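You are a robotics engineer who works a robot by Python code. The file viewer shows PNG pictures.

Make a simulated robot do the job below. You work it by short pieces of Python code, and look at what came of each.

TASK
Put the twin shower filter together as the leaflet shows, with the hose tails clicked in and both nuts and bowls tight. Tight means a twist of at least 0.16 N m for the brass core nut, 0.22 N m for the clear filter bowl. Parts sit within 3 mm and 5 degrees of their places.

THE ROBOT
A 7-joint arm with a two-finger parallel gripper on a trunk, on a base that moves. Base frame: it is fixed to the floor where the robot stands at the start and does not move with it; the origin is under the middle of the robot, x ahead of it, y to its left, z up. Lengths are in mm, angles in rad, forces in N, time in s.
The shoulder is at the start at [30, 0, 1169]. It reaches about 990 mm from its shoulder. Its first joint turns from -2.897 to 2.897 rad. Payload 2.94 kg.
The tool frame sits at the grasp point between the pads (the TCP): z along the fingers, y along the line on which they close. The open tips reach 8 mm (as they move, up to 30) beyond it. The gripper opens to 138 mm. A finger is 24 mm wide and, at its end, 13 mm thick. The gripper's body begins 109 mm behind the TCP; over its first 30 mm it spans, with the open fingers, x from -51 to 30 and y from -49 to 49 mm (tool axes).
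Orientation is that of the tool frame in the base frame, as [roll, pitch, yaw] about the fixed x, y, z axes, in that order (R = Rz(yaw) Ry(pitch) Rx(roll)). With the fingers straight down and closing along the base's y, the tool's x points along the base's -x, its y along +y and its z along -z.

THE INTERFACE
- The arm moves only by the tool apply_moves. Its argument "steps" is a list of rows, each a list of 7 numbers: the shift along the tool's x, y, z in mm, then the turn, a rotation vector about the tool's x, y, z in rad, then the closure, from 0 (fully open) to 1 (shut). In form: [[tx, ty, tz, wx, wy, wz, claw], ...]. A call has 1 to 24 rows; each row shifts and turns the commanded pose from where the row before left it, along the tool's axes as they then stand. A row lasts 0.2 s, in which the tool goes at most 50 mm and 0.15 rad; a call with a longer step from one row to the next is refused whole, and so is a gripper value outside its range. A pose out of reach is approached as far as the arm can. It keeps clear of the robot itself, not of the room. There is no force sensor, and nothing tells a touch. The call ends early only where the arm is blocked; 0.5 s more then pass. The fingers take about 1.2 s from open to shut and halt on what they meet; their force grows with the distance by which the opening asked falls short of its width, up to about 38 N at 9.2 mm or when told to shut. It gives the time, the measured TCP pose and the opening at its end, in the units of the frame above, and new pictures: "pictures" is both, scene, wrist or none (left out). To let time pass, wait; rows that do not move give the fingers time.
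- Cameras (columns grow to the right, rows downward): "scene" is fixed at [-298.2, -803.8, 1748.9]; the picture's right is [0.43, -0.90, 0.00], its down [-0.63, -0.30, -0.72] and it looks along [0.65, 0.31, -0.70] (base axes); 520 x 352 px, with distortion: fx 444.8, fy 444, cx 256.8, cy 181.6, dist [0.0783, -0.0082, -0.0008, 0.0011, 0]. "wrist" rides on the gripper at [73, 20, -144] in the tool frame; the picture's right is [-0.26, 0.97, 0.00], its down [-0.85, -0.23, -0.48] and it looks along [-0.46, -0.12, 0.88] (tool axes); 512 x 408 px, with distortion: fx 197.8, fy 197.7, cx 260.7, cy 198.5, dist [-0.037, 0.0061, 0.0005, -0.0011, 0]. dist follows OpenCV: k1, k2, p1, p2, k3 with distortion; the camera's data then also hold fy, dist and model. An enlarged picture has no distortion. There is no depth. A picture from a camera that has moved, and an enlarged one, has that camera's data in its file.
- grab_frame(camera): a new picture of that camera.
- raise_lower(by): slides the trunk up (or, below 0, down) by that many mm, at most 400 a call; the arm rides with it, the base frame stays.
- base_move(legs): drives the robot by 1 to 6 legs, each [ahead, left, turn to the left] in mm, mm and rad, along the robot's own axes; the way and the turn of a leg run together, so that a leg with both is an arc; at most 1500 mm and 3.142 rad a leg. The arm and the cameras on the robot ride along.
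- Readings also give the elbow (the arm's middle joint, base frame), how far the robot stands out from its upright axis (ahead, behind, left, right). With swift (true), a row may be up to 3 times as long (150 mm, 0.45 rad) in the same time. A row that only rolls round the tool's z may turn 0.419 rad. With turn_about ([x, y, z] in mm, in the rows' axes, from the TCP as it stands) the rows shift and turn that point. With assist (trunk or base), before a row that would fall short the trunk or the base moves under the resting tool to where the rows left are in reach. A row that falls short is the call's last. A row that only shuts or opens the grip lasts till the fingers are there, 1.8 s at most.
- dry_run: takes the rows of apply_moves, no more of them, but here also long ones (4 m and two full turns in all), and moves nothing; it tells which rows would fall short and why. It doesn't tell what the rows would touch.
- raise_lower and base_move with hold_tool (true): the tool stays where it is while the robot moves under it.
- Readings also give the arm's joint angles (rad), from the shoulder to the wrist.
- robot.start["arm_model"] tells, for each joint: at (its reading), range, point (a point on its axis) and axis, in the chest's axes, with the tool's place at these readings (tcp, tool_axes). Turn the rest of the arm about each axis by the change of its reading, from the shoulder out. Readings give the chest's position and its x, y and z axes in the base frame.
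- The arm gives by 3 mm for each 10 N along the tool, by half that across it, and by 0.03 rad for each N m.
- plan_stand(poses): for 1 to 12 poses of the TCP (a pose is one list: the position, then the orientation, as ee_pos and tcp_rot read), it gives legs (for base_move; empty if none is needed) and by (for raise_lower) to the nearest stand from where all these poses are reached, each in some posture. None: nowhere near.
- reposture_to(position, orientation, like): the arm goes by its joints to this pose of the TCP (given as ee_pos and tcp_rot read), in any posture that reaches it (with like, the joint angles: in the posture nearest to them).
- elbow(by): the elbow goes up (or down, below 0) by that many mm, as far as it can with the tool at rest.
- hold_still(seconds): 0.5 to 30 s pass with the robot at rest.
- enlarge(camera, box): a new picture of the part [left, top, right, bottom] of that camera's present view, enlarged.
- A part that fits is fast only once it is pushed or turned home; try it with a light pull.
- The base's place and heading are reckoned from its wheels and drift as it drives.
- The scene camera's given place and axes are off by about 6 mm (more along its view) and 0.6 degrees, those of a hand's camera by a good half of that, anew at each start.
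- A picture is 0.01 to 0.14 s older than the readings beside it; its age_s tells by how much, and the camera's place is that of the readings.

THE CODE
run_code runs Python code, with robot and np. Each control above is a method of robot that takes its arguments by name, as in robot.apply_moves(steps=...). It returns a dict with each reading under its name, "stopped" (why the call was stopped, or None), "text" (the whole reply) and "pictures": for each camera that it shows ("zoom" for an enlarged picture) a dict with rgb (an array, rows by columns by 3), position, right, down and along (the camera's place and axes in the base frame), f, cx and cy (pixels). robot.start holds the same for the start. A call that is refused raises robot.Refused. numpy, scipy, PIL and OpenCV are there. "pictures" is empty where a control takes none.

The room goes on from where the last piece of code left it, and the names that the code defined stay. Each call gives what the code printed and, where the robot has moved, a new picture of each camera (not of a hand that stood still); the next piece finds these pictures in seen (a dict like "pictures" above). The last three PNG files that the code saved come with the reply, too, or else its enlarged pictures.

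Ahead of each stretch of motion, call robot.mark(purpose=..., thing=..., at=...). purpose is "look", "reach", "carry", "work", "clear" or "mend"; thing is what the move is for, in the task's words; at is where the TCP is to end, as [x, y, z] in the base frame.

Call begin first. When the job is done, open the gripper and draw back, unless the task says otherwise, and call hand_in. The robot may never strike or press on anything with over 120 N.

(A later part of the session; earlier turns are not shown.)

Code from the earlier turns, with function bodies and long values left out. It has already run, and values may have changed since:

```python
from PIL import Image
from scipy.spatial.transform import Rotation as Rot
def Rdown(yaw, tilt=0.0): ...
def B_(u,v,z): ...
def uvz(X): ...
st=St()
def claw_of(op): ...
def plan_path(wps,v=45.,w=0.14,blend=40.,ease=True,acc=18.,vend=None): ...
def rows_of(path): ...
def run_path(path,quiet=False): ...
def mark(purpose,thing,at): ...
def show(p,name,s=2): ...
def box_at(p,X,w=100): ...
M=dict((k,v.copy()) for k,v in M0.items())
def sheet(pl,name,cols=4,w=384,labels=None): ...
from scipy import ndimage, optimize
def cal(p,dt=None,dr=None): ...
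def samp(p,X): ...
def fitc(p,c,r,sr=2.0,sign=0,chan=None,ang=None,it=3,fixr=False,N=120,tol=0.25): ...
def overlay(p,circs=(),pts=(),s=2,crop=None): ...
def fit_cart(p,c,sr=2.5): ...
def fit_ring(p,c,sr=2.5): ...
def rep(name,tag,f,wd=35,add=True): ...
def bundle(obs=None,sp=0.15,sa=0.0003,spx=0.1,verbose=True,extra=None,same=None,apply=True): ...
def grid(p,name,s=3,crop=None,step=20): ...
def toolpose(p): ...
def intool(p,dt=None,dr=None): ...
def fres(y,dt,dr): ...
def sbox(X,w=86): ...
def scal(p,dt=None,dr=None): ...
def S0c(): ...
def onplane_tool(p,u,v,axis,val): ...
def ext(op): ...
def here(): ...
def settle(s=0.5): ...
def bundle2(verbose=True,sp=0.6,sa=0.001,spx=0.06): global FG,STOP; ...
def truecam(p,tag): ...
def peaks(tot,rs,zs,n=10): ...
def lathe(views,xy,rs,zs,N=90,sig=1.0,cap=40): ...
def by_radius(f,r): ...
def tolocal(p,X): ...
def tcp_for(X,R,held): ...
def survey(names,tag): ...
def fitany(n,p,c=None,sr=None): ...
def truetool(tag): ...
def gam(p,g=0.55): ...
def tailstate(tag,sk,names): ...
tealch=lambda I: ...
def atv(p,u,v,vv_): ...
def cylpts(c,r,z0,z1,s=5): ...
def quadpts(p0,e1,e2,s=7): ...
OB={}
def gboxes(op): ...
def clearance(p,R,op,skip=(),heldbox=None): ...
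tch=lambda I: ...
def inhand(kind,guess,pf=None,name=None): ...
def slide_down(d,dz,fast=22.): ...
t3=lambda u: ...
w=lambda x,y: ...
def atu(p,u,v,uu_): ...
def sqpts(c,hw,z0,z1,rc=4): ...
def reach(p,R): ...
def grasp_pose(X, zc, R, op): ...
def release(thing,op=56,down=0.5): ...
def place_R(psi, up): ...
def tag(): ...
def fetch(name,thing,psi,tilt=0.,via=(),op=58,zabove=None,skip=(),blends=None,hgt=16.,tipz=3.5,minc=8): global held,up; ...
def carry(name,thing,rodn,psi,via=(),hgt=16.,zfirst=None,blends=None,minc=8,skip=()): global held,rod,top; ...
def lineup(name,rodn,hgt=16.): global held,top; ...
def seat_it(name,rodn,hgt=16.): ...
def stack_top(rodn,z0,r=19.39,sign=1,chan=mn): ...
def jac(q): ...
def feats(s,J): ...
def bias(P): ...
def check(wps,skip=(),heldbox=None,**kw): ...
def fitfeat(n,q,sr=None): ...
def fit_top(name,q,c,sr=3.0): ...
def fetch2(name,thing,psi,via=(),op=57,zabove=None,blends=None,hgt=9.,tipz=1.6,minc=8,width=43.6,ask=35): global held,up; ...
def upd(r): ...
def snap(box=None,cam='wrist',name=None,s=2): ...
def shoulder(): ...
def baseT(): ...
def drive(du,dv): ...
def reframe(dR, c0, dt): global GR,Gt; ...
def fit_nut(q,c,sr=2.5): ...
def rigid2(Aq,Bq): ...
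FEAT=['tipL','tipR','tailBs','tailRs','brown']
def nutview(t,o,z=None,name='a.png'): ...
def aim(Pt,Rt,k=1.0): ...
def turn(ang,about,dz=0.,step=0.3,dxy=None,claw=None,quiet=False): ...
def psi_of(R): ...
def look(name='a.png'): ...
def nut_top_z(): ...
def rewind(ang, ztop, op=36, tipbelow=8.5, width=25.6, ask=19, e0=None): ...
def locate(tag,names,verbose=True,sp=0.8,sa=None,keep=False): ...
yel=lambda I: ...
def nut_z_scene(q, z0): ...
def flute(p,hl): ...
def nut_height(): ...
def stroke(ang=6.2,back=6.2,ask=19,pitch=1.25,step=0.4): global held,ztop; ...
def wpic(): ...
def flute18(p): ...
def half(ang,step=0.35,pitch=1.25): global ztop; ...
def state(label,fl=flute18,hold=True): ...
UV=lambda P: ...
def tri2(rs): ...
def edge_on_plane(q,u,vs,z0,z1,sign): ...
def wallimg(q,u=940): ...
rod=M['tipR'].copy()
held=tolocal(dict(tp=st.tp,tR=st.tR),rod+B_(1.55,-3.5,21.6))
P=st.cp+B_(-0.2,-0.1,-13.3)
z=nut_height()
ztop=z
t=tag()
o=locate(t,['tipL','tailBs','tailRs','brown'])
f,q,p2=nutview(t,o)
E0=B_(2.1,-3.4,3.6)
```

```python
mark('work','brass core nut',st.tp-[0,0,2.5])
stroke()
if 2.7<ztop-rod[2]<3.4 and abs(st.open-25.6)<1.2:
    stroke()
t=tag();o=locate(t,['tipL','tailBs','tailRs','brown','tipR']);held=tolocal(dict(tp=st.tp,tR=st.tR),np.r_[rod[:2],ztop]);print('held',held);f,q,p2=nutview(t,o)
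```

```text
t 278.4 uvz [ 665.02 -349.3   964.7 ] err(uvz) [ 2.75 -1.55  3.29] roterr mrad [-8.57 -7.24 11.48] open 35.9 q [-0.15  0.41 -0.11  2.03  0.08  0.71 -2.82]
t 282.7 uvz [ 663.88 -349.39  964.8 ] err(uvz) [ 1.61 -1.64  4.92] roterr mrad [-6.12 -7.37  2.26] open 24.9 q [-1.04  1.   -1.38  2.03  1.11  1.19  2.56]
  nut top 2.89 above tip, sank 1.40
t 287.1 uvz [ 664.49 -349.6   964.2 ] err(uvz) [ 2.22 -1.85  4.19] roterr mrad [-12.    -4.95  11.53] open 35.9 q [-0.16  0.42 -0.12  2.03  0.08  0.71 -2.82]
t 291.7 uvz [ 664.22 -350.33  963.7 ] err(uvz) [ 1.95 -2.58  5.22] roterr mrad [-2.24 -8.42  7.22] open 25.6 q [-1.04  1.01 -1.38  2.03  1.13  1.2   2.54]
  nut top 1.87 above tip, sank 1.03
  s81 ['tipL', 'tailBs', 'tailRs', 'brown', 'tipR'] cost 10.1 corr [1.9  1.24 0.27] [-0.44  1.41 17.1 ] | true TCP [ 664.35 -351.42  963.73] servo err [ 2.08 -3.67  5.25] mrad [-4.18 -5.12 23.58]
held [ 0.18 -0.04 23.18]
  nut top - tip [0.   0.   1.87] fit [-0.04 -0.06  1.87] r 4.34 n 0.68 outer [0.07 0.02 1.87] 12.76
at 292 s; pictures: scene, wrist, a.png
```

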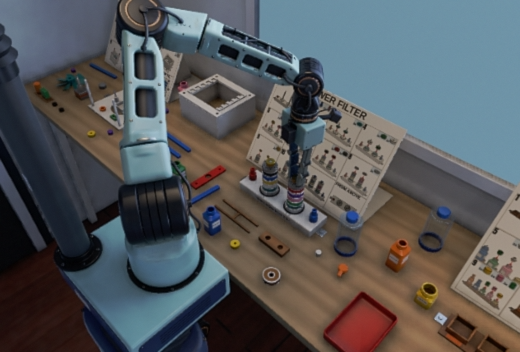

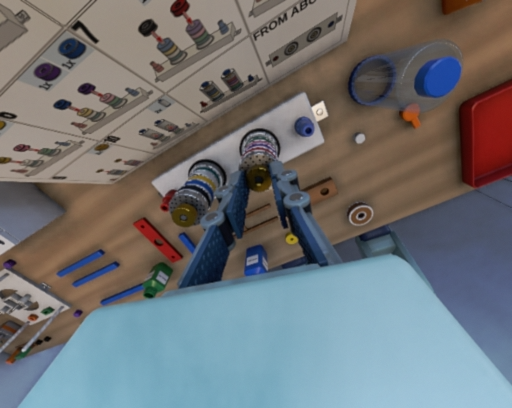

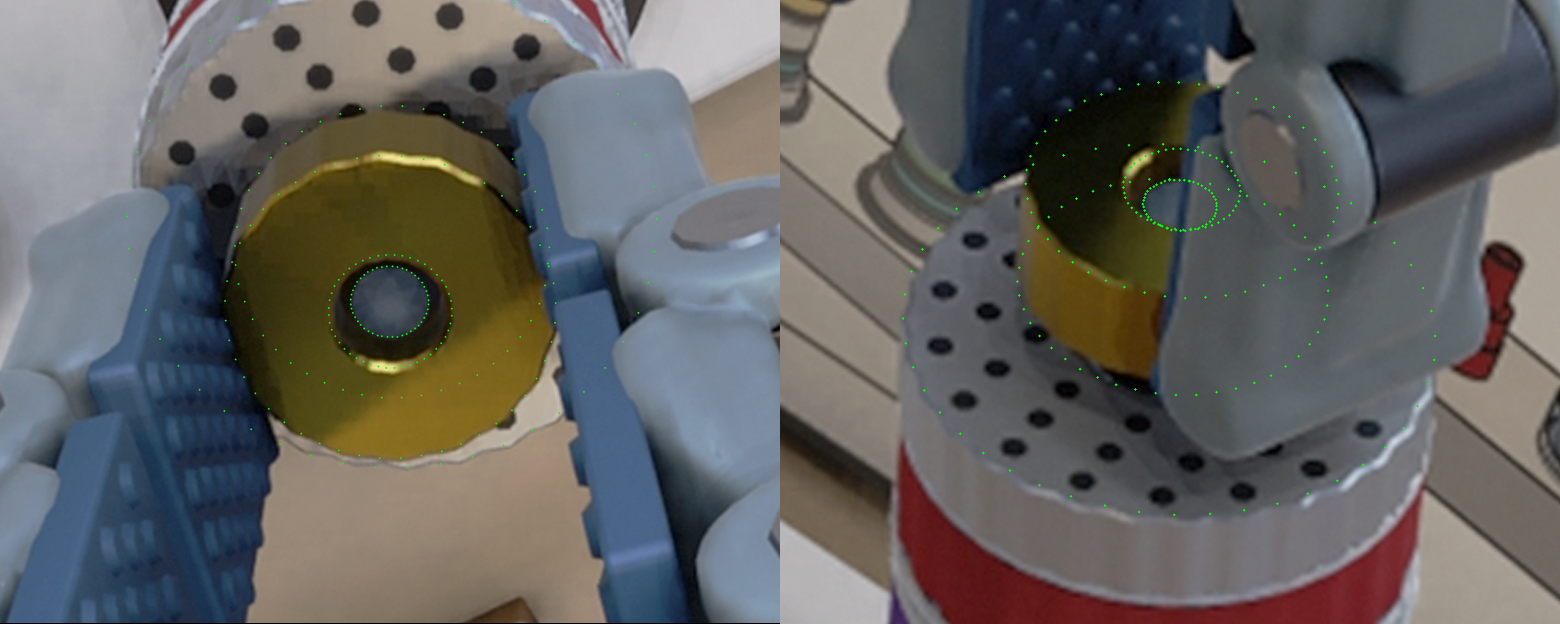

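```python
mark('work','brass core nut',st.tp-[0,0,1.3])
rewind(6.2,ztop,e0=E0)
run_path([(st.cp,st.cR,claw_of(19))],quiet=True);print('open',st.open,'flutes',flute18(wpic()))
turn(6.2,np.zeros(3),dz=-1.4,step=0.4)
z=nut_height();print('nut top %.2f above tip, sank %.2f'%(z-rod[2],ztop-z));ztop=z
p=wpic();print('flutes',flute18(p));show(gam(p,.7),'a.png',2)
```

```text
t 296.3 uvz [ 662.99 -348.97  963.9 ] err(uvz) [ 0.72 -1.22  4.92] roterr mrad [-8.29 -9.47 12.46] open 35.8 q [-0.16  0.42 -0.12  2.03  0.09  0.7  -2.83]
open 25.7 flutes (0.13, 6.7)
t 300.6 uvz [ 663.87 -348.76  961.2 ] err(uvz) [ 1.6  -1.01  3.62] roterr mrad [-9.19 -3.45  7.32] open 25.7 q [-1.04  1.02 -1.38  2.03  1.12  1.2   2.55]
nut top 0.62 above tip, sank 1.25
flutes (0.11, 8.1)
at 301 s; pictures: scene, wrist, a.png
```

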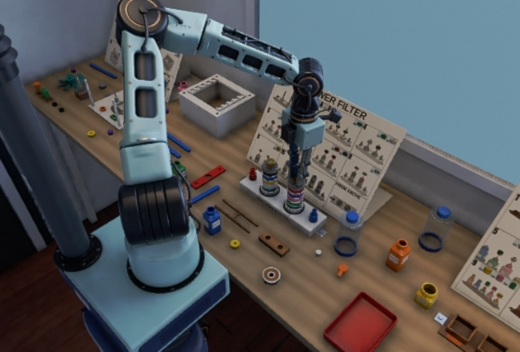

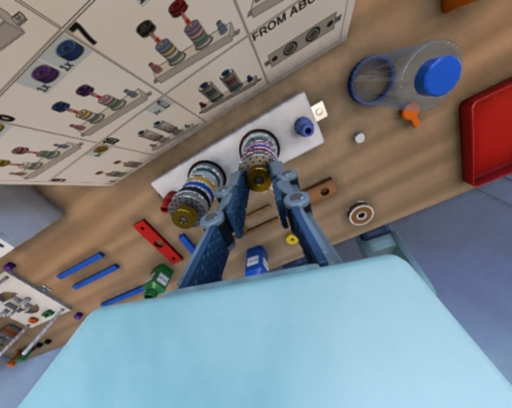

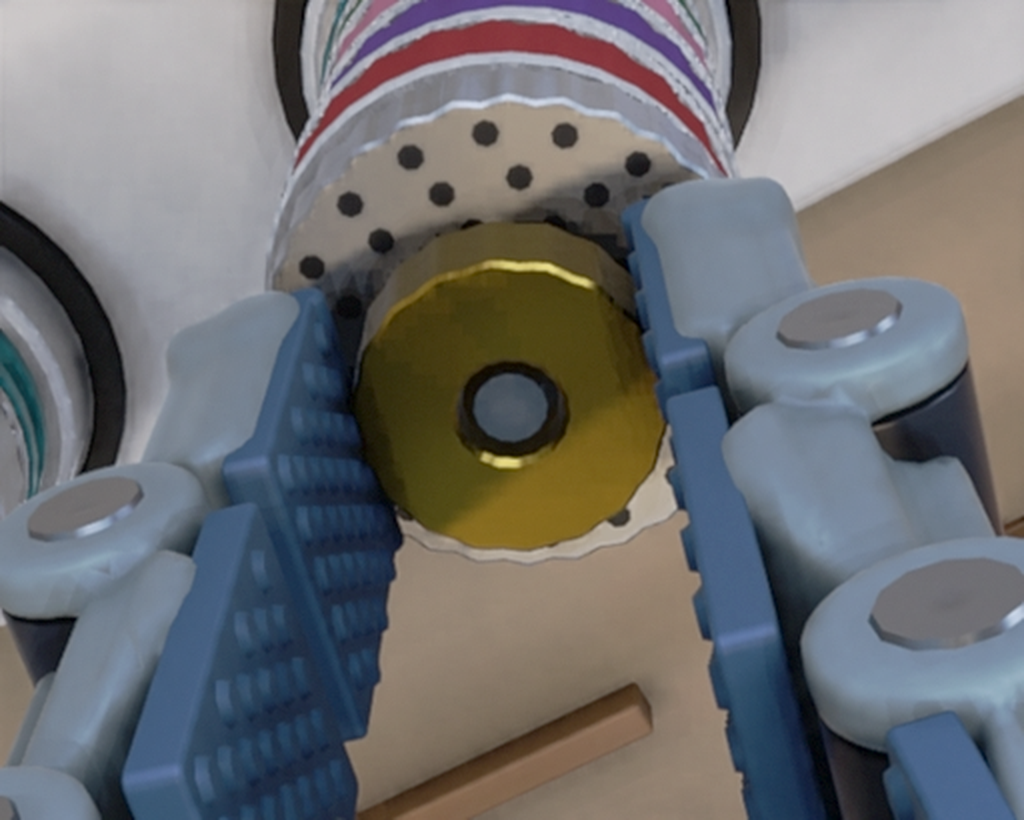

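```python
mark('work','brass core nut',st.tp-[0,0,0.3])
rewind(2.7,ztop,e0=E0)
run_path([(st.cp,st.cR,1.0)],quiet=True)
pa=state('gripped',hold=False)
turn(1.7,np.zeros(3),dz=-0.4,step=0.25)
pb=state('turned')
z=nut_height();print('nut top %.2f above tip, sank %.2f'%(z-rod[2],ztop-z))
sheet([gam(pa,.7),gam(pb,.7)],'a.png',cols=2,w=780)
```

```text
t 303.6 uvz [ 665.76 -348.71  963.5 ] err(uvz) [ 3.49 -0.96  5.77] roterr mrad [ -7.28 -11.63  12.25] open 36.2 q [-0.81  0.61 -0.93  2.03  0.68  0.84  0.16]
gripped q7 0.166 -> 0.166 read yaw err 10.3 -> 10.3 true yaw err 11.4 psi -39.89 flutes (0.11, 2.7) open 25.2 ['tipL', 'tipR', 'tailRs', 'brown'] pos err [ 2.82 -4.05  4.21]
t 306.7 uvz [ 664.7  -347.82  961.1 ] err(uvz) [ 2.43 -0.07  3.77] roterr mrad [-6.3  -5.59  4.32] open 25.4 q [-0.99  0.87 -1.25  2.03  1.    1.06  1.63]
turned q7 1.632 -> 1.630 read yaw err 4.3 -> 4.3 true yaw err 7.3 psi -137.52 flutes (0.11, 1.6) open 25.4 ['tipL', 'tipR', 'tailBs', 'tailRs', 'brown'] pos err [ 2.91 -3.18  4.12]
nut top 0.24 above tip, sank 0.38
at 307 s; pictures: scene, wrist, a.png
```

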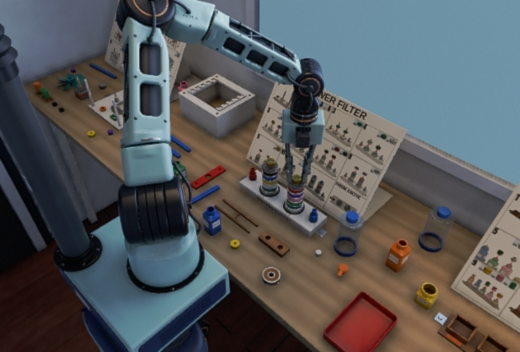

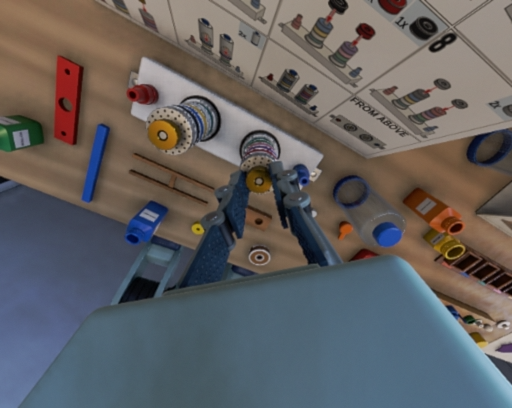

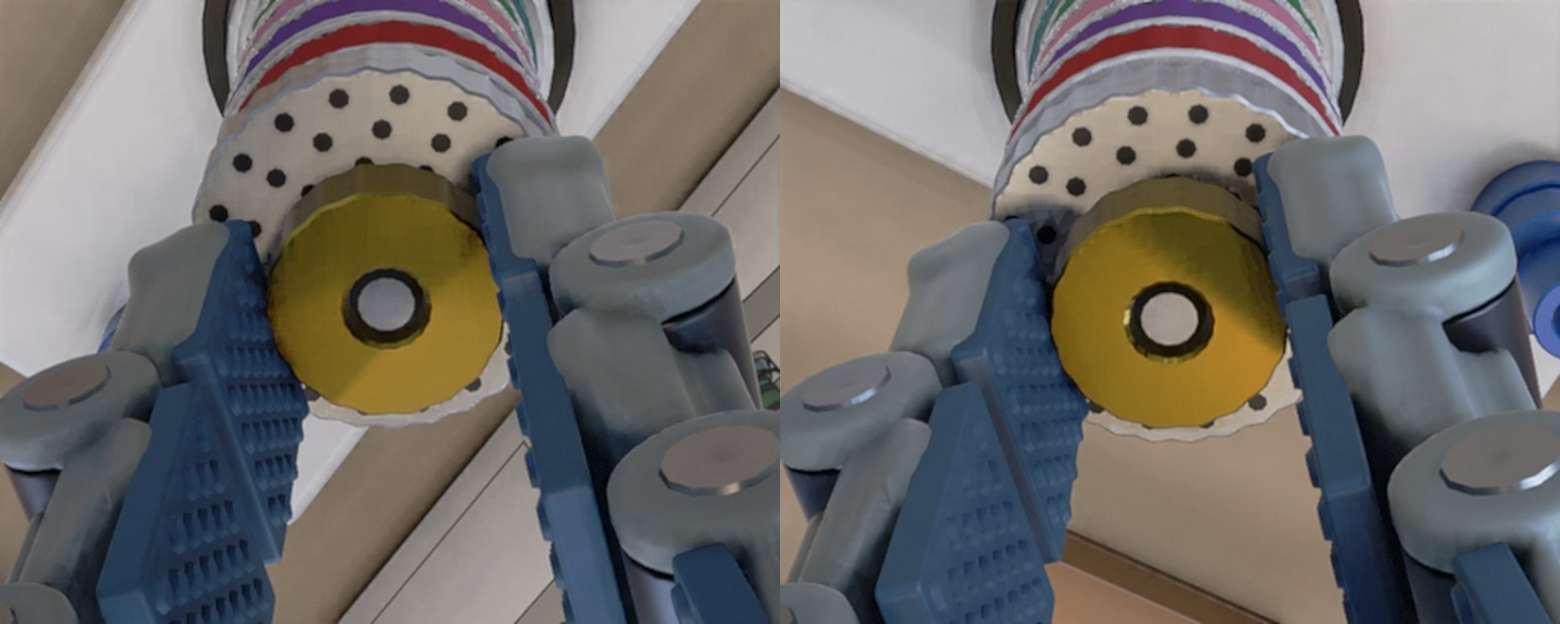

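```python
ztop=z
turn(0.5,np.zeros(3),dz=-0.1,step=0.13)
pc_=state('turned')
z=nut_height();print('nut top %.2f above tip, sank %.2f'%(z-rod[2],ztop-z))
sheet([gam(pb,.7),gam(pc_,.7)],'a.png',cols=2,w=780)
```

```text
t 308.5 uvz [ 664.64 -348.27  961.1 ] err(uvz) [ 2.37 -0.52  3.87] roterr mrad [-8.56 -6.99 11.3 ] open 25.4 q [-1.02  0.94 -1.32  2.03  1.06  1.12  2.08]
turned q7 2.080 -> 2.082 read yaw err 11.3 -> 9.3 true yaw err 11.1 psi -165.95 flutes (0.09, -7.2) open 25.4 ['tipL', 'tipR', 'tailBs', 'tailRs'] pos err [ 2.71 -3.49  4.18]
nut top 0.29 above tip, sank -0.05
at 309 s; pictures: scene, wrist, a.png
```

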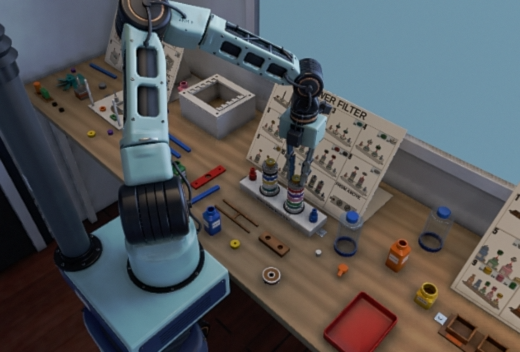

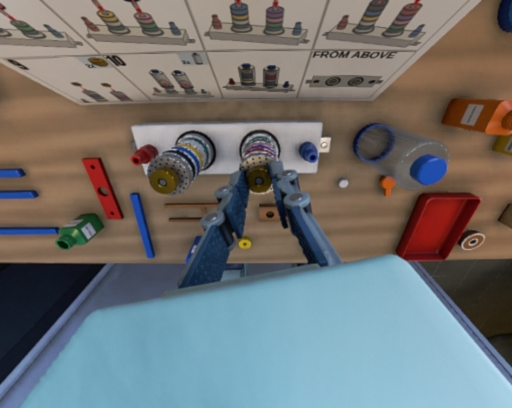

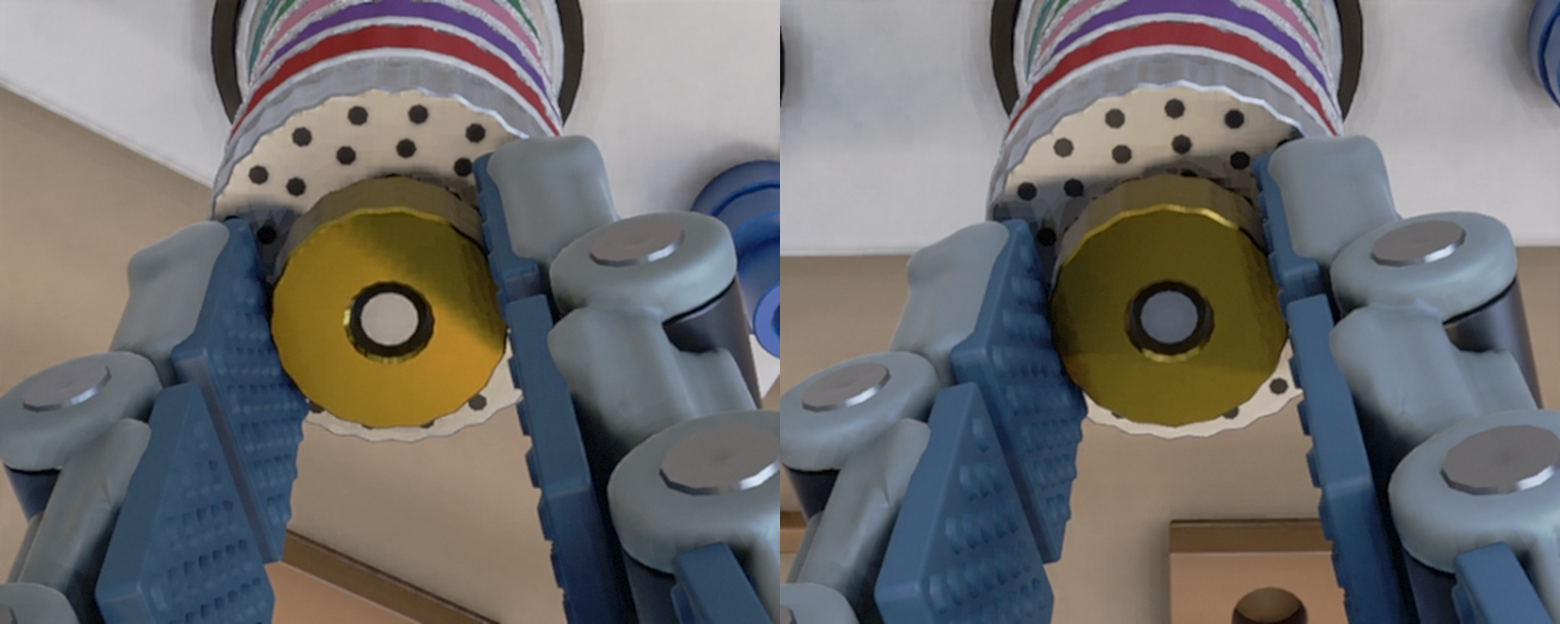

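```python
turn(0.25,np.zeros(3),dz=0,step=0.07)
pd=state('snug')
z=nut_height();print('nut top %.2f above tip'%(z-rod[2]))
mark('clear','brass core nut',st.tp+[0,0,40])
run_path([(st.cp,st.cR,claw_of(40))],quiet=True)
pe=state('open',hold=False)
sheet([gam(pd,.7),gam(pe,.7)],'a.png',cols=2,w=780)
```

```text
t 310.3 uvz [ 664.73 -349.09  960.4 ] err(uvz) [ 2.46 -1.34  3.17] roterr mrad [ -9.54 -12.06  21.28] open 25.4 q [-1.04  0.99 -1.36  2.03  1.1   1.16  2.29]
snug q7 2.293 -> 2.295 read yaw err 21.3 -> 20.3 true yaw err 21.5 psi -179.68 flutes (0.08, -0.6) open 25.4 ['tipL', 'tipR', 'tailBs', 'tailRs', 'brown'] pos err [ 2.7  -3.56  4.11]
nut top 0.32 above tip
open q7 2.302 -> 2.302 read yaw err 11.3 -> 11.3 true yaw err 13.3 psi 179.85 flutes (0.1, -1.0) open 39.6 ['tipL', 'tipR', 'tailBs', 'tailRs'] pos err [ 2.55 -3.33  4.09]
at 312 s; pictures: scene, wrist, a.png
```

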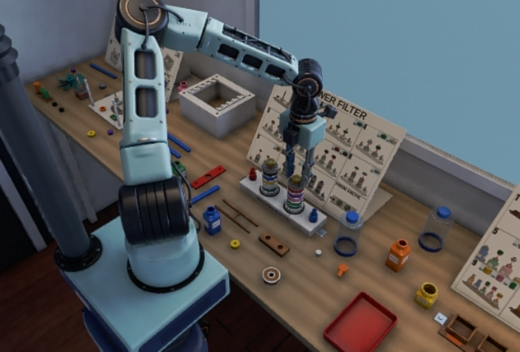

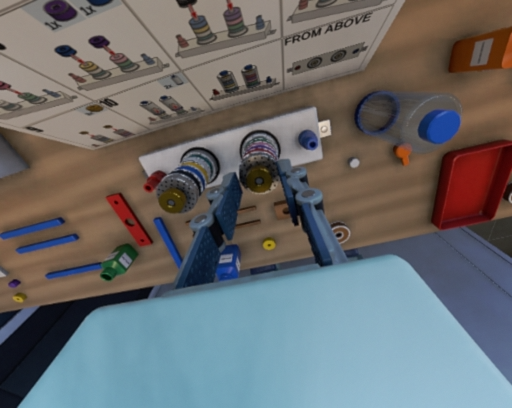

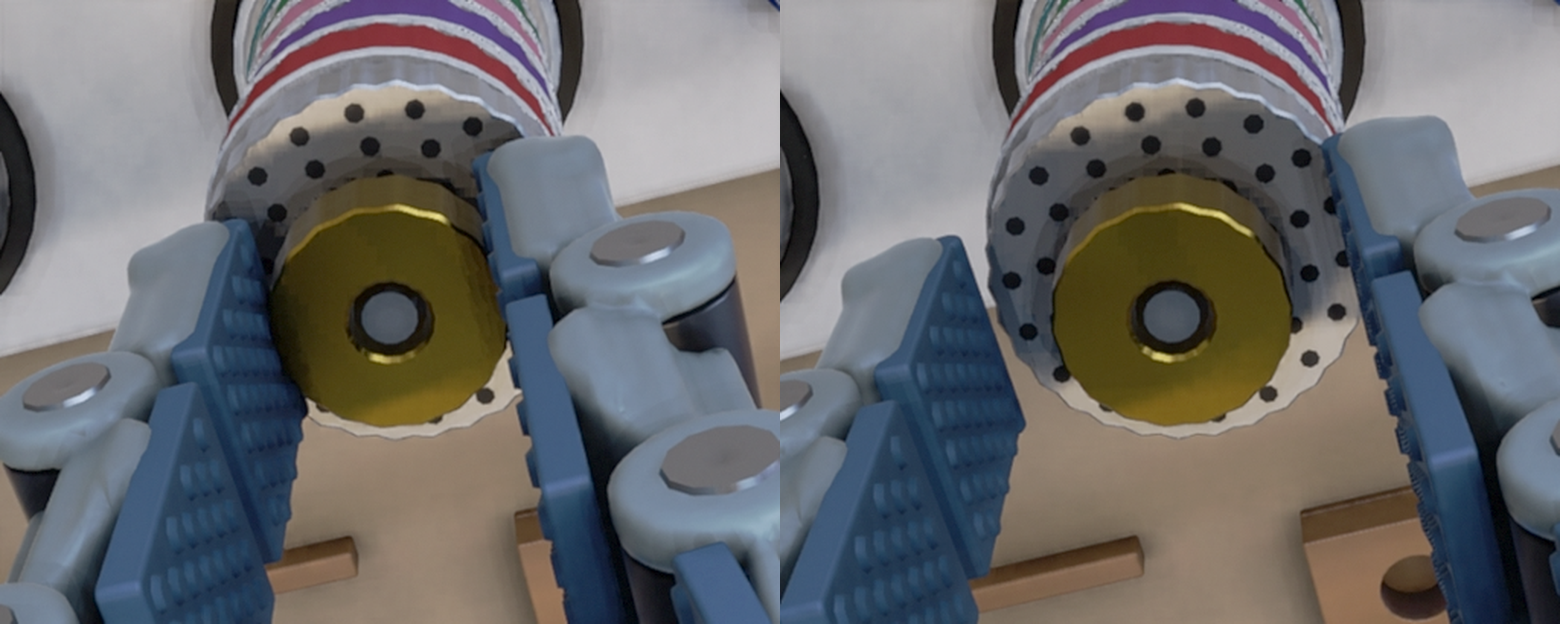

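```python
t=tag();o=locate(t,FEAT)
b1=M['bowl1'];pf=o['full']
w1=truecam(snap(box_at(cal(pf),np.r_[b1[:2],880],130)),t)
w2=truecam(snap(box_at(cal(pf),np.r_[b1[:2],806],86)),t)
w3=truecam(snap(box_at(cal(pf),np.r_[b1[:2],925],86)),t)
s1=scal(snap(sbox(np.r_[b1[:2],860],86),cam='scene'))
s2=scal(snap([270,160,356,218],cam='scene'))
l1=snap([70,70,170,150])
cs=[(np.r_[b1[:2],812],31),(np.r_[b1[:2],800],31),(np.r_[b1[:2],928.6],15.5)]
sheet([overlay(gam(w1,.7),cs),overlay(gam(s1,.7),cs),gam(s2,.7)['rgb'],np.rot90(gam(l1,.7)['rgb'],0)],'a.png',cols=2,w=780)
```

```text
s87 ['tipL', 'tipR', 'tailBs', 'tailRs'] cost 0.9 corr [-0.43 -0.2   0.06] [-0.53  0.24  3.02] | true TCP [ 664.81 -351.09  961.29] servo err [ 2.54 -3.34  4.05] mrad [ -8.23 -13.04  13.07]
at 312 s; pictures: a.png
```

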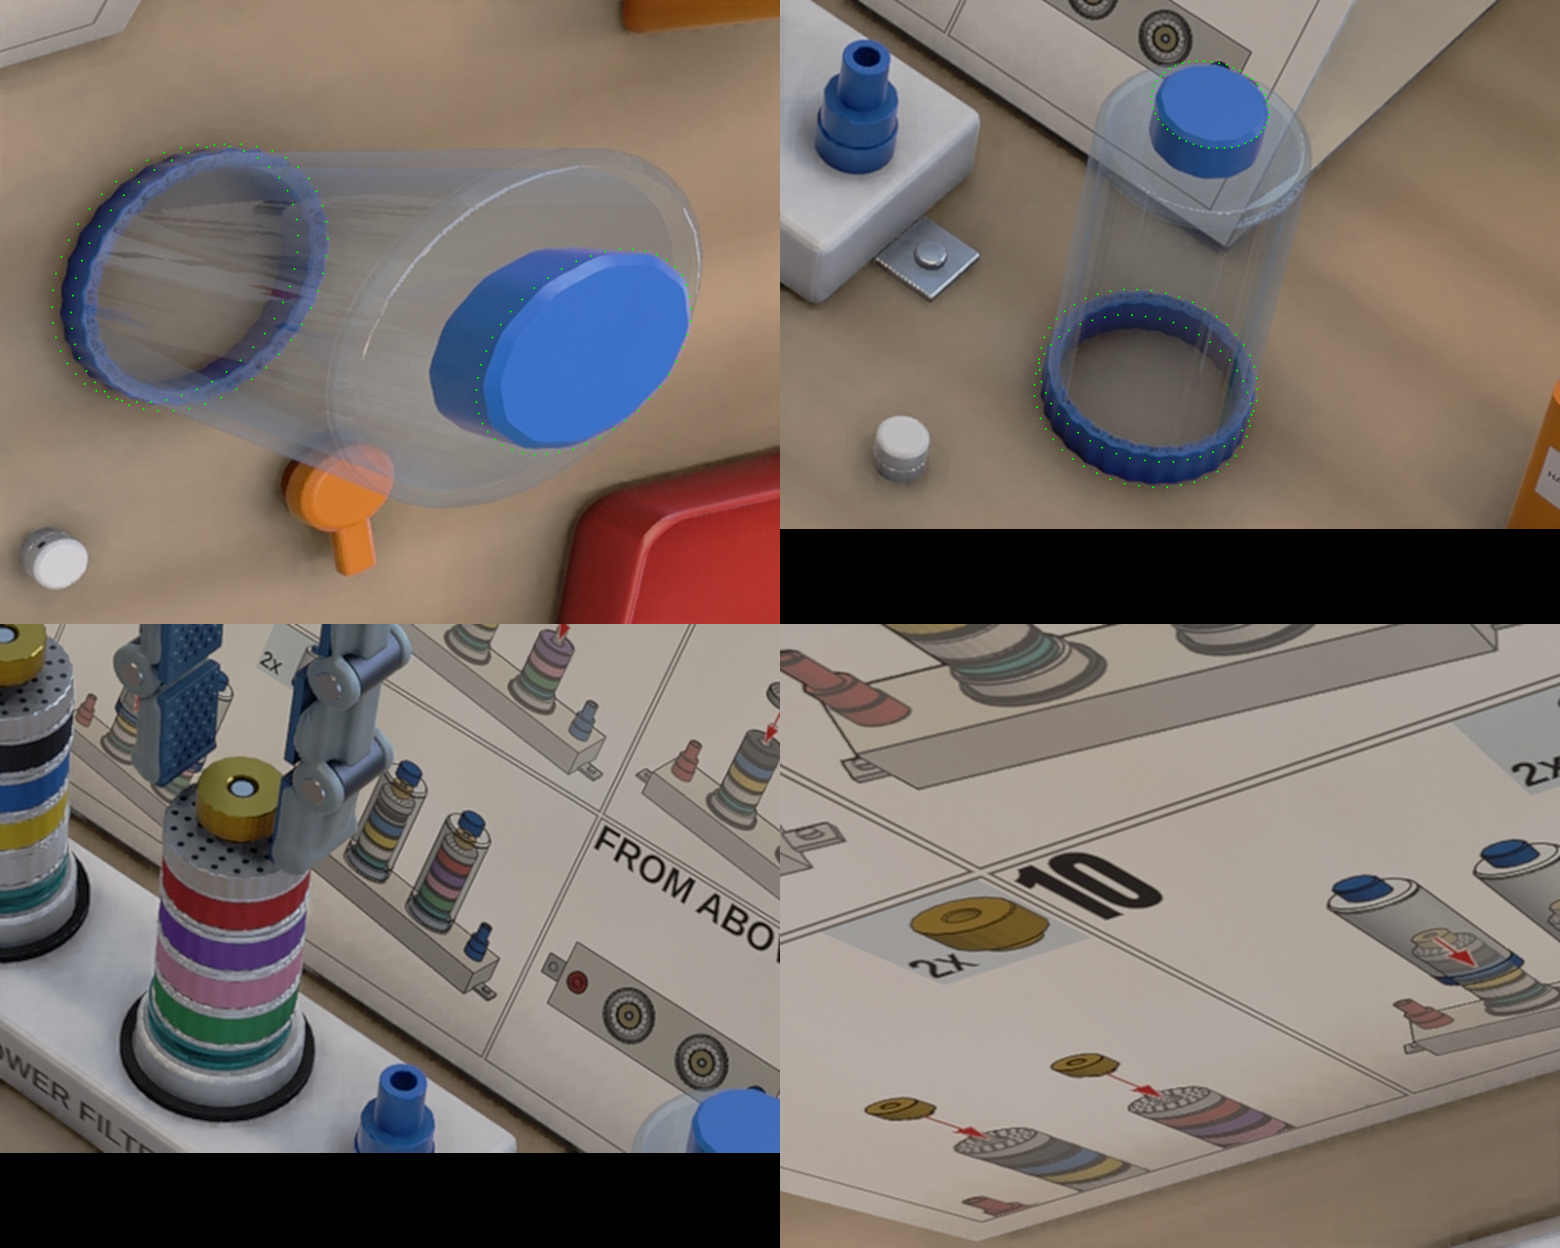

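```python
blu=lambda I:I[...,2]-I[...,0]
for nm,q in(('wrist',w1),('scene',s1)):
    for z in(927,928.6,930):
        g=fitc(q,np.r_[b1[:2],z],14.5,sr=1.5,sign=-1,chan=lambda I:I[...,2]+I[...,1],tol=0.3);print(nm,z,uvz(g['c']),round(g['r'],2),round(g['n'],2))
    g=fitc(q,np.r_[b1[:2],800.5],29.5,sr=2.5,sign=-1,chan=blu,tol=0.4);print(nm,'collar low',uvz(g['c']),round(g['r'],2),round(g['n'],2))
best=[]
rs=np.arange(12,33,0.2);zs=np.r_[np.arange(796,818,0.2),np.arange(905,933,0.2)]
for du in np.arange(-1,1.1,0.5):
    for dv in np.arange(-1,1.1,0.5):
        c=b1+B_(du,dv,0);tot=lathe([w1,s1],c[:2],rs[::2],zs[::2],N=60);best.append((np.sort(tot.ravel())[-30:].mean(),du,dv))
best.sort();print(best[-3:]);c=b1+B_(best[-1][1],best[-1][2],0)
tot=lathe([w1,s1],c[:2],rs,zs);print(peaks(tot,rs,zs,16))
Image.fromarray((np.clip((tot-tot.min())/(tot.max()-tot.min()),0,1)*255).astype(np.uint8)[::-1]).resize((len(rs)*4,len(zs)*4)).save('b.png')
sheet([gam(w2,.7),gam(w3,.7)],'a.png',cols=2,w=780)
```

```text
wrist 927 [ 667.18 -528.5   927.  ] 15.06 0.77
wrist 928.6 [ 667.8  -527.17  928.6 ] 14.92 0.76
wrist 930 [ 668.32 -526.01  930.  ] 14.81 0.76
wrist collar low [ 667.42 -528.32  800.5 ] 30.49 0.4
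scene 927 [ 668.95 -526.49  927.  ] 15.0 0.52
scene 928.6 [ 667.64 -527.19  928.6 ] 14.96 0.51
scene 930 [ 667.8  -527.24  930.  ] 13.53 0.68
scene collar low [ 667.81 -527.16  800.5 ] 29.59 0.53
[(np.float64(3.5002311026719743), np.float64(0.5), np.float64(-0.5)), (np.float64(3.63623185118112), np.float64(0.0), np.float64(-1.0)), (np.float64(3.661201613735565), np.float64(0.0), np.float64(-0.5))]
[(14.8, 928.6, 4.67), (13.4, 930.2, 3.95), (29.4, 813.4, 3.48), (14.8, 916.2, 3.37), (25.8, 812.8, 3.24), (26.8, 916.0, 3.08), (27.6, 809.8, 2.99), (29.6, 800.4, 2.88), (28.2, 797.4, 2.87), (29.0, 913.4, 2.8), (31.0, 803.6, 2.67), (19.8, 923.0, 2.59), (27.8, 816.2, 2.48), (30.0, 806.4, 2.45), (32.6, 808.4, 2.35), (24.8, 802.2, 2.29)]
at 312 s; pictures: b.png, a.png
```

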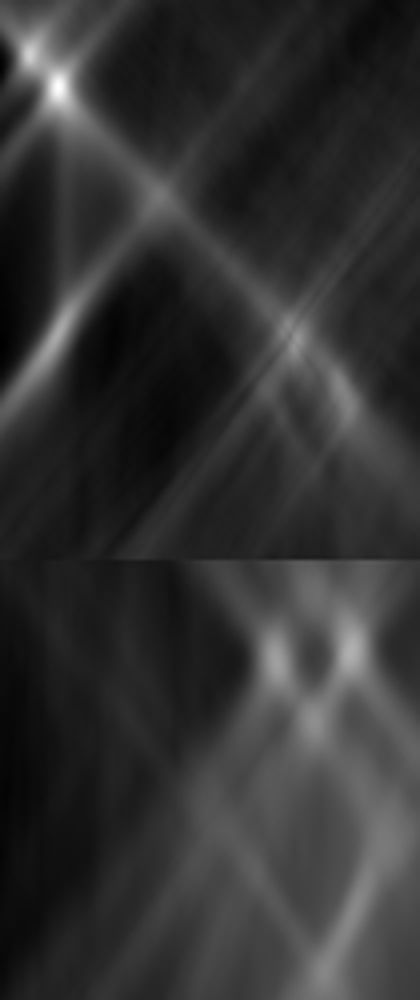

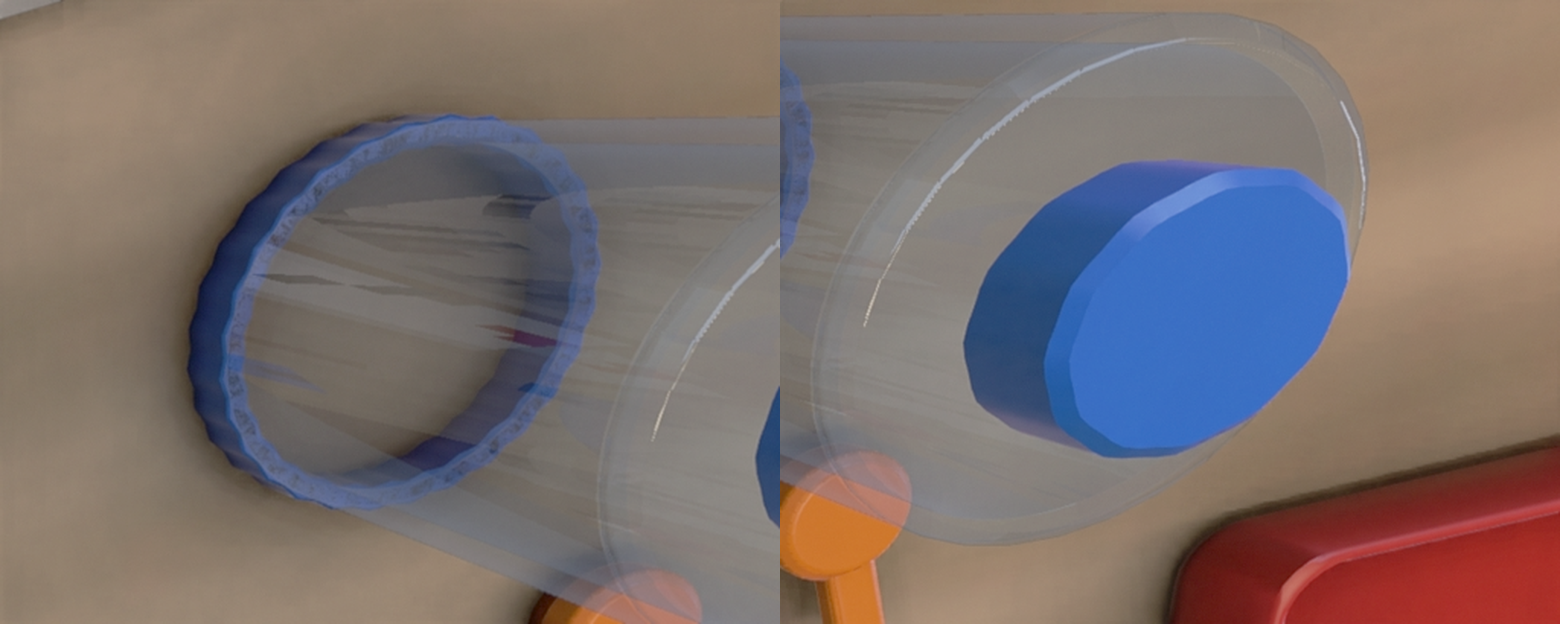

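```python
M['bowl1']=B_(667.75,-527.2,812);ZK=930.2;HB=130.25
OB.pop('nutR',None);OB['stackR']=cylpts(M['tipR'],22.3,841,940)
def Rc_(psi,ea=B_(-7e-3,-8e-3,0)): return Rot.from_rotvec(-ea).as_matrix()@Rdown(np.radians(psi))
def rollpath(ps,R1,ang,claws,i0=2,i1=2,**kw):
    """positions ps; tilt goes to R1 in the first i0 rows, then a roll of ang about the tool's z is spread over the way"""
    base=plan_path([(p,st.cR,c) for p,c in zip(ps,claws)],**kw);n=len(base);m=n-i0-i1
    w_=np.ones(m);w_[0]=w_[-1]=0.55;fr=np.r_[np.zeros(i0),np.cumsum(w_)/w_.sum(),np.ones(i1)];dR=Rot.from_matrix(st.cR.T@R1).as_rotvec()
    path=[(b[0],st.cR@Rot.from_rotvec(dR*min(1,(i+1)/i0)).as_matrix()@Rot.from_euler('z',ang*fr[i]).as_matrix(),b[2]) for i,b in enumerate(base)]
    print('  rows',n,'largest roll %.3f'%abs(np.diff(fr).max()*ang));return path
def checkp(path,skip=(),heldbox=None):
    pp=[(st.cp,st.cR,st.claw)]+path;best=(1e9,)
    for i in range(1,len(pp)):
        for f_ in(0.5,1):
            c_=clearance(pp[i-1][0]*(1-f_)+pp[i][0]*f_,pp[i][1],138*(1-pp[i][2]),skip,heldbox)
            if c_[0]<best[0]: best=c_+(i,uvz(pp[i][0]).round())
    sel=path if len(path)<=24 else [path[int(round(i))] for i in np.linspace(0,len(path)-1,24)]
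    t=robot.dry_run(steps=rows_of(sel))['text'];print('  check:',len(path),'rows; nearest',best,'|',t[:300]);return best[0] if 'every row is in reach' in t else -1
print(psi_of(st.cR))
G=np.r_[M['bowl1'][:2],952.5]-B_(2.2,-3,0)
ps=[st.cp+[0,0,34],G*[1,1,0]+[0,0,990],G]
path=rollpath(ps,Rc_(psi_of(st.cR)),-2.6,[claw_of(41),claw_of(45),claw_of(45)],i0=2,i1=2,blend=[16,22],v=28,acc=14)
for p_,R_,c_ in path: print(uvz(p_).round(),round(psi_of(R_)))
c=checkp(path,skip=('stackR','rodR','bowl1'))
```

```text
179.09330838355623
  rows 11 largest roll 0.426
[ 662. -348.  967.] 179
[ 662. -351.  987.] 179
[ 663. -374.  991.] -167
[ 663. -402.  991.] -143
[ 664. -429.  991.] -119
[ 664. -457.  990.] -94
[ 665. -485.  990.] -70
[ 665. -512.  989.] -45
[ 666. -524.  976.] -32
[ 666. -524.  959.] -32
[ 666. -524.  952.] -32
  check: 11 rows; nearest (35.7, 'stackL', 8, 1, array([ 662., -348.,  967.])) | every row is in reach
at 312 s; pictures: scene, wrist
```

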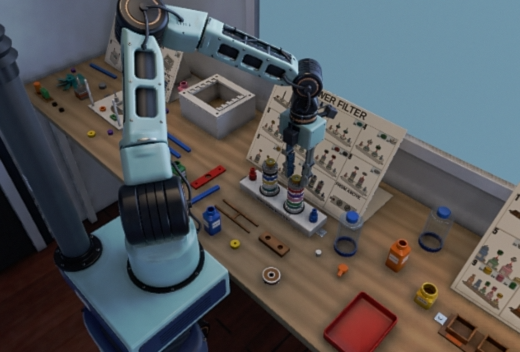

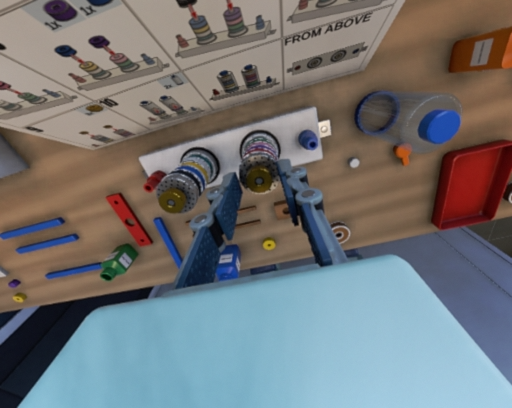

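```python
ps=[st.cp+[0,0,34],G*[1,1,0]+[0,0,992],G]
path=rollpath(ps,Rc_(psi_of(st.cR)),-2.6,[claw_of(41),claw_of(46),claw_of(46)],i0=2,i1=3,blend=[16,18],v=23,acc=12)
mark('reach','clear filter bowl',G)
try:
    run_path(path)
except robot.Refused as e:
    print('refused',e);raise
settle();t=tag();o=locate(t,FEAT)
def fit_knob(q,c,sr=2.0):
    return fitc(q,c,14.85,sr=sr,sign=-1,chan=lambda I:I[...,2]-I[...,0],tol=0.3)
kc=np.r_[M['bowl1'][:2],928.6];q=truecam(snap(box_at(cal(o['full']),kc-[0,0,20],120)),t);g=fit_knob(q,kc)
print('knob',uvz(g['c']),g['r'],g['n'],'local',st.tR.T@(g['c']-st.tp),'hand tilt',uvz(-st.tR[:,2])*1000)
sheet([overlay(gam(q,.7),[(g['c'],14.85),(np.r_[g['c'][:2],813.2],29.5)],s=2)],'a.png',cols=1,w=900)
```

```text
rows 13 largest roll 0.366
refused row 3 steps farther than a row can; nothing moved
Traceback (most recent call last):
  File "code123", line 5, in <module>
    run_path(path)
    ~~~~~~~~^^^^^^
  File "code15", line 39, in run_path
    r=robot.apply_moves(steps=rows_of(part)); upd(r)
Refused: row 3 steps farther than a row can; nothing moved
at 312 s; pictures: scene, wrist
```

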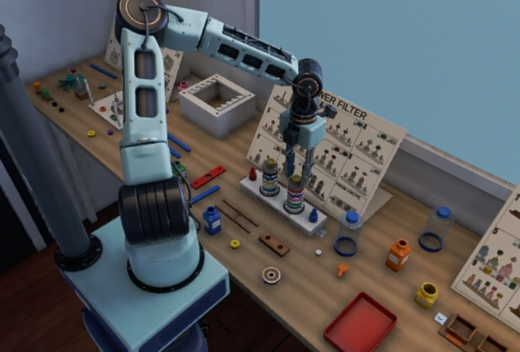

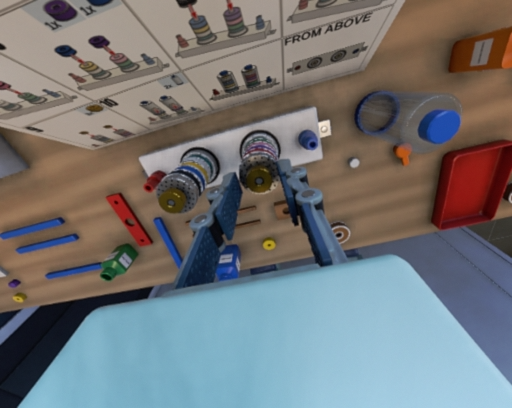

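```python
wps=[(st.cp+[0,0,34],Rc_(179+8),claw_of(42)),(G*[1,1,0]+[0,0,992],Rc_(179+118),claw_of(46)),(G,Rc_(179+136),claw_of(46))]
c=check(wps,skip=('stackR','rodR','bowl1'),blend=[16,22],w=0.147)
path=plan_path(wps,blend=[16,22],w=0.147)
for p_,R_,c_ in path: print(uvz(p_).round(),round(psi_of(R_)),end='; ')
if c>20:
    mark('reach','clear filter bowl',G)
    run_path(path)
    settle();t=tag();o=locate(t,FEAT)
    def fit_knob(q,c,sr=2.0):
        return fitc(q,c,14.85,sr=sr,sign=-1,chan=lambda I:I[...,2]-I[...,0],tol=0.3)
    kc=np.r_[M['bowl1'][:2],928.6];q=truecam(snap(box_at(cal(o['full']),kc-[0,0,20],120)),t);g=fit_knob(q,kc)
    print('knob',uvz(g['c']),g['r'],g['n'],'local',st.tR.T@(g['c']-st.tp),'hand tilt',uvz(-st.tR[:,2])*1000)
    sheet([overlay(gam(q,.7),[(g['c'],14.85),(np.r_[g['c'][:2],813.2],29.5)],s=2)],'a.png',cols=1,w=900)
```

```text
check: 19 rows; nearest (35.4, 'stackL', 8, 1, array([ 662., -348.,  967.])) | every row is in reach
[ 662. -348.  967.] -179; [ 662. -349.  988.] -173; [ 663. -361.  991.] -165; [ 663. -374.  991.] -156; [ 663. -388.  991.] -148; [ 663. -401.  991.] -140; [ 664. -414.  992.] -132; [ 664. -428.  992.] -123; [ 664. -441.  992.] -115; [ 664. -454.  992.] -107; [ 664. -467.  992.] -98; [ 665. -481.  992.] -90; [ 665. -494.  992.] -82; [ 665. -507.  992.] -74; [ 665. -520.  992.] -65; [ 666. -524.  979.] -57; [ 666. -524.  965.] -51; [ 666. -524.  956.] -47; [ 666. -524.  952.] -45; t 315.7 uvz [ 668.16 -526.78  957.5 ] err(uvz) [ 2.61 -2.58  5.  ] roterr mrad [-8.11 -2.68 11.23] open 45.9 q [-0.34  0.67 -0.86  1.92  0.66  0.87 -0.11]
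  s88 ['tailBs'] cost 3.9 corr [-1.25 -1.92 -0.35] [-0.82  0.48 -0.24] | true TCP [ 670.62 -528.22  958.22] servo err [ 5.07 -4.02  5.72] mrad [-8.76 -5.46  7.77]
knob [ 667.5  -527.31  928.6 ] 14.77581386037562 1.0 local [ 2.84 -1.45 29.63] hand tilt [   2.56    1.8  1000.  ]
at 316 s; pictures: scene, wrist, a.png
```

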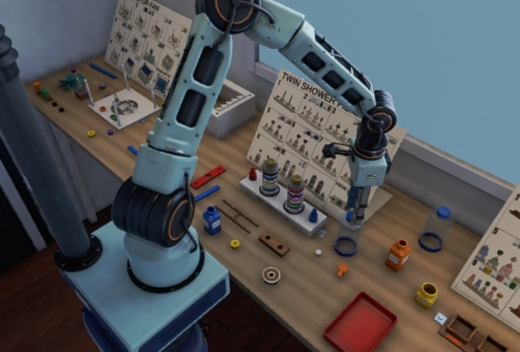

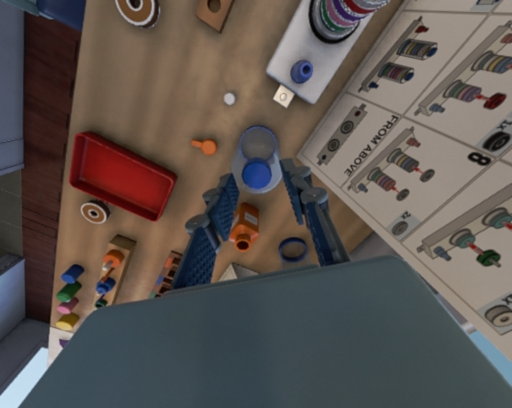

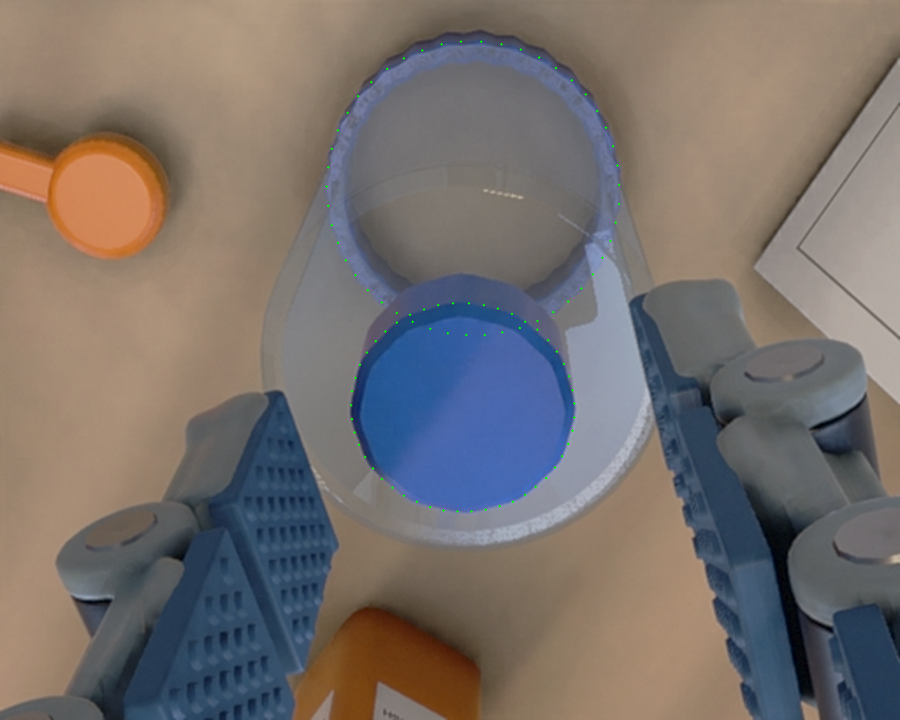

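```python
def facets(p,c,r=14.85,n=16,chan=blu):
    hl=tolocal(p,c) if 'tp' in p else c
    q_=intool(p);a=np.linspace(0,2*np.pi,720,endpoint=False);rr=r+np.arange(-1.0,1.0,0.02)
    I=samp(q_,hl+np.c_[np.cos(a),np.sin(a),0*a][:,None]*rr[None,:,None]);gg=-ndimage.gaussian_filter1d(chan(I),4,axis=1,order=1);r_=rr[gg.argmax(1)]
    ok=(np.abs(np.sin(a))<0.85)&(np.cos(a)<0);A_=np.c_[np.ones(720),np.cos(a),np.sin(a),np.cos(n*a),np.sin(n*a)][ok]
    w_=optimize.least_squares(lambda w:A_@w-r_[ok],np.array([r,0,0,0,0.]),loss='cauchy',f_scale=0.1).x
    return round(float(np.hypot(w_[3],w_[4])),2),round(float(np.degrees(np.arctan2(w_[4],w_[3]))/n),1)
def knob16(p,z=21.):
    g=fit_knob(p,p['tp']+p['tR']@np.array([0,0,z]),3.5);return facets(p,g['c'],g['r'])
pw=snap(box_at(cal(o['full']),kc,86));g0=fit_knob(pw,pw['tp']+pw['tR']@np.array([2.8,-1.4,29.6]))
for n in(12,14,16,18): print(n,facets(pw,g0['c'],g0['r'],n))
amp,ph=facets(pw,g0['c'],g0['r'],16)
d=((ph-11.25)+11.25)%22.5-11.25   # turn about the tool's z that puts a flat under each pad
print('turn',d)
P=st.cp+st.tR@np.array([2.7,-1.45,9.2]);Rg=st.cR@Rot.from_euler('z',np.radians(d)).as_matrix();Rm=st.cR@Rot.from_euler('z',np.radians(d)*.55).as_matrix()
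mark('reach','clear filter bowl',P+st.e)
run_path([(st.cp+(P-st.cp)*[.8,.8,.5],Rm,claw_of(43)),(P,Rg,claw_of(39)),(P,Rg,claw_of(39)),(P,Rg,claw_of(22))])
t=tag();o=locate(t,FEAT);q=truecam(snap(box_at(cal(o['full']),kc-[0,0,25],120)),t);g=fit_knob(q,kc)
print('knob',uvz(g['c']),g['r'],g['n'],'local',st.tR.T@(g['c']-st.tp),'hand tilt',uvz(-st.tR[:,2])*1000,knob16(wpic()))
sheet([overlay(gam(q,.7),[(g['c'],14.85),(np.r_[g['c'][:2],813.2],29.5)],s=2)],'a.png',cols=1,w=900)
```

```text
12 (0.14, 13.8)
14 (0.07, 11.6)
16 (0.06, -0.5)
18 (0.01, -0.2)
turn 10.75
t 317.5 uvz [ 666.95 -525.19  949.7 ] err(uvz) [ 4.36 -1.84  6.39] roterr mrad [-5.97 -4.19  6.84] open 29.7 q [-0.36  0.69 -0.89  1.94  0.71  0.86  0.04]
  s89 ['tailBs', 'brown'] cost 3.3 corr [-2.05 -0.32  0.54] [-0.08  1.11  0.86] | true TCP [ 667.3  -527.22  949.34] servo err [ 4.72 -3.86  6.03] mrad [-6.37 -3.65  6.76]
knob [ 667.55 -527.7   928.6 ] 14.768763336567556 0.7166666666666667 local [-0.6  -0.01 20.74] hand tilt [  4.38  -0.59 999.99] (0.06, -8.6)
at 318 s; pictures: scene, wrist, a.png
```

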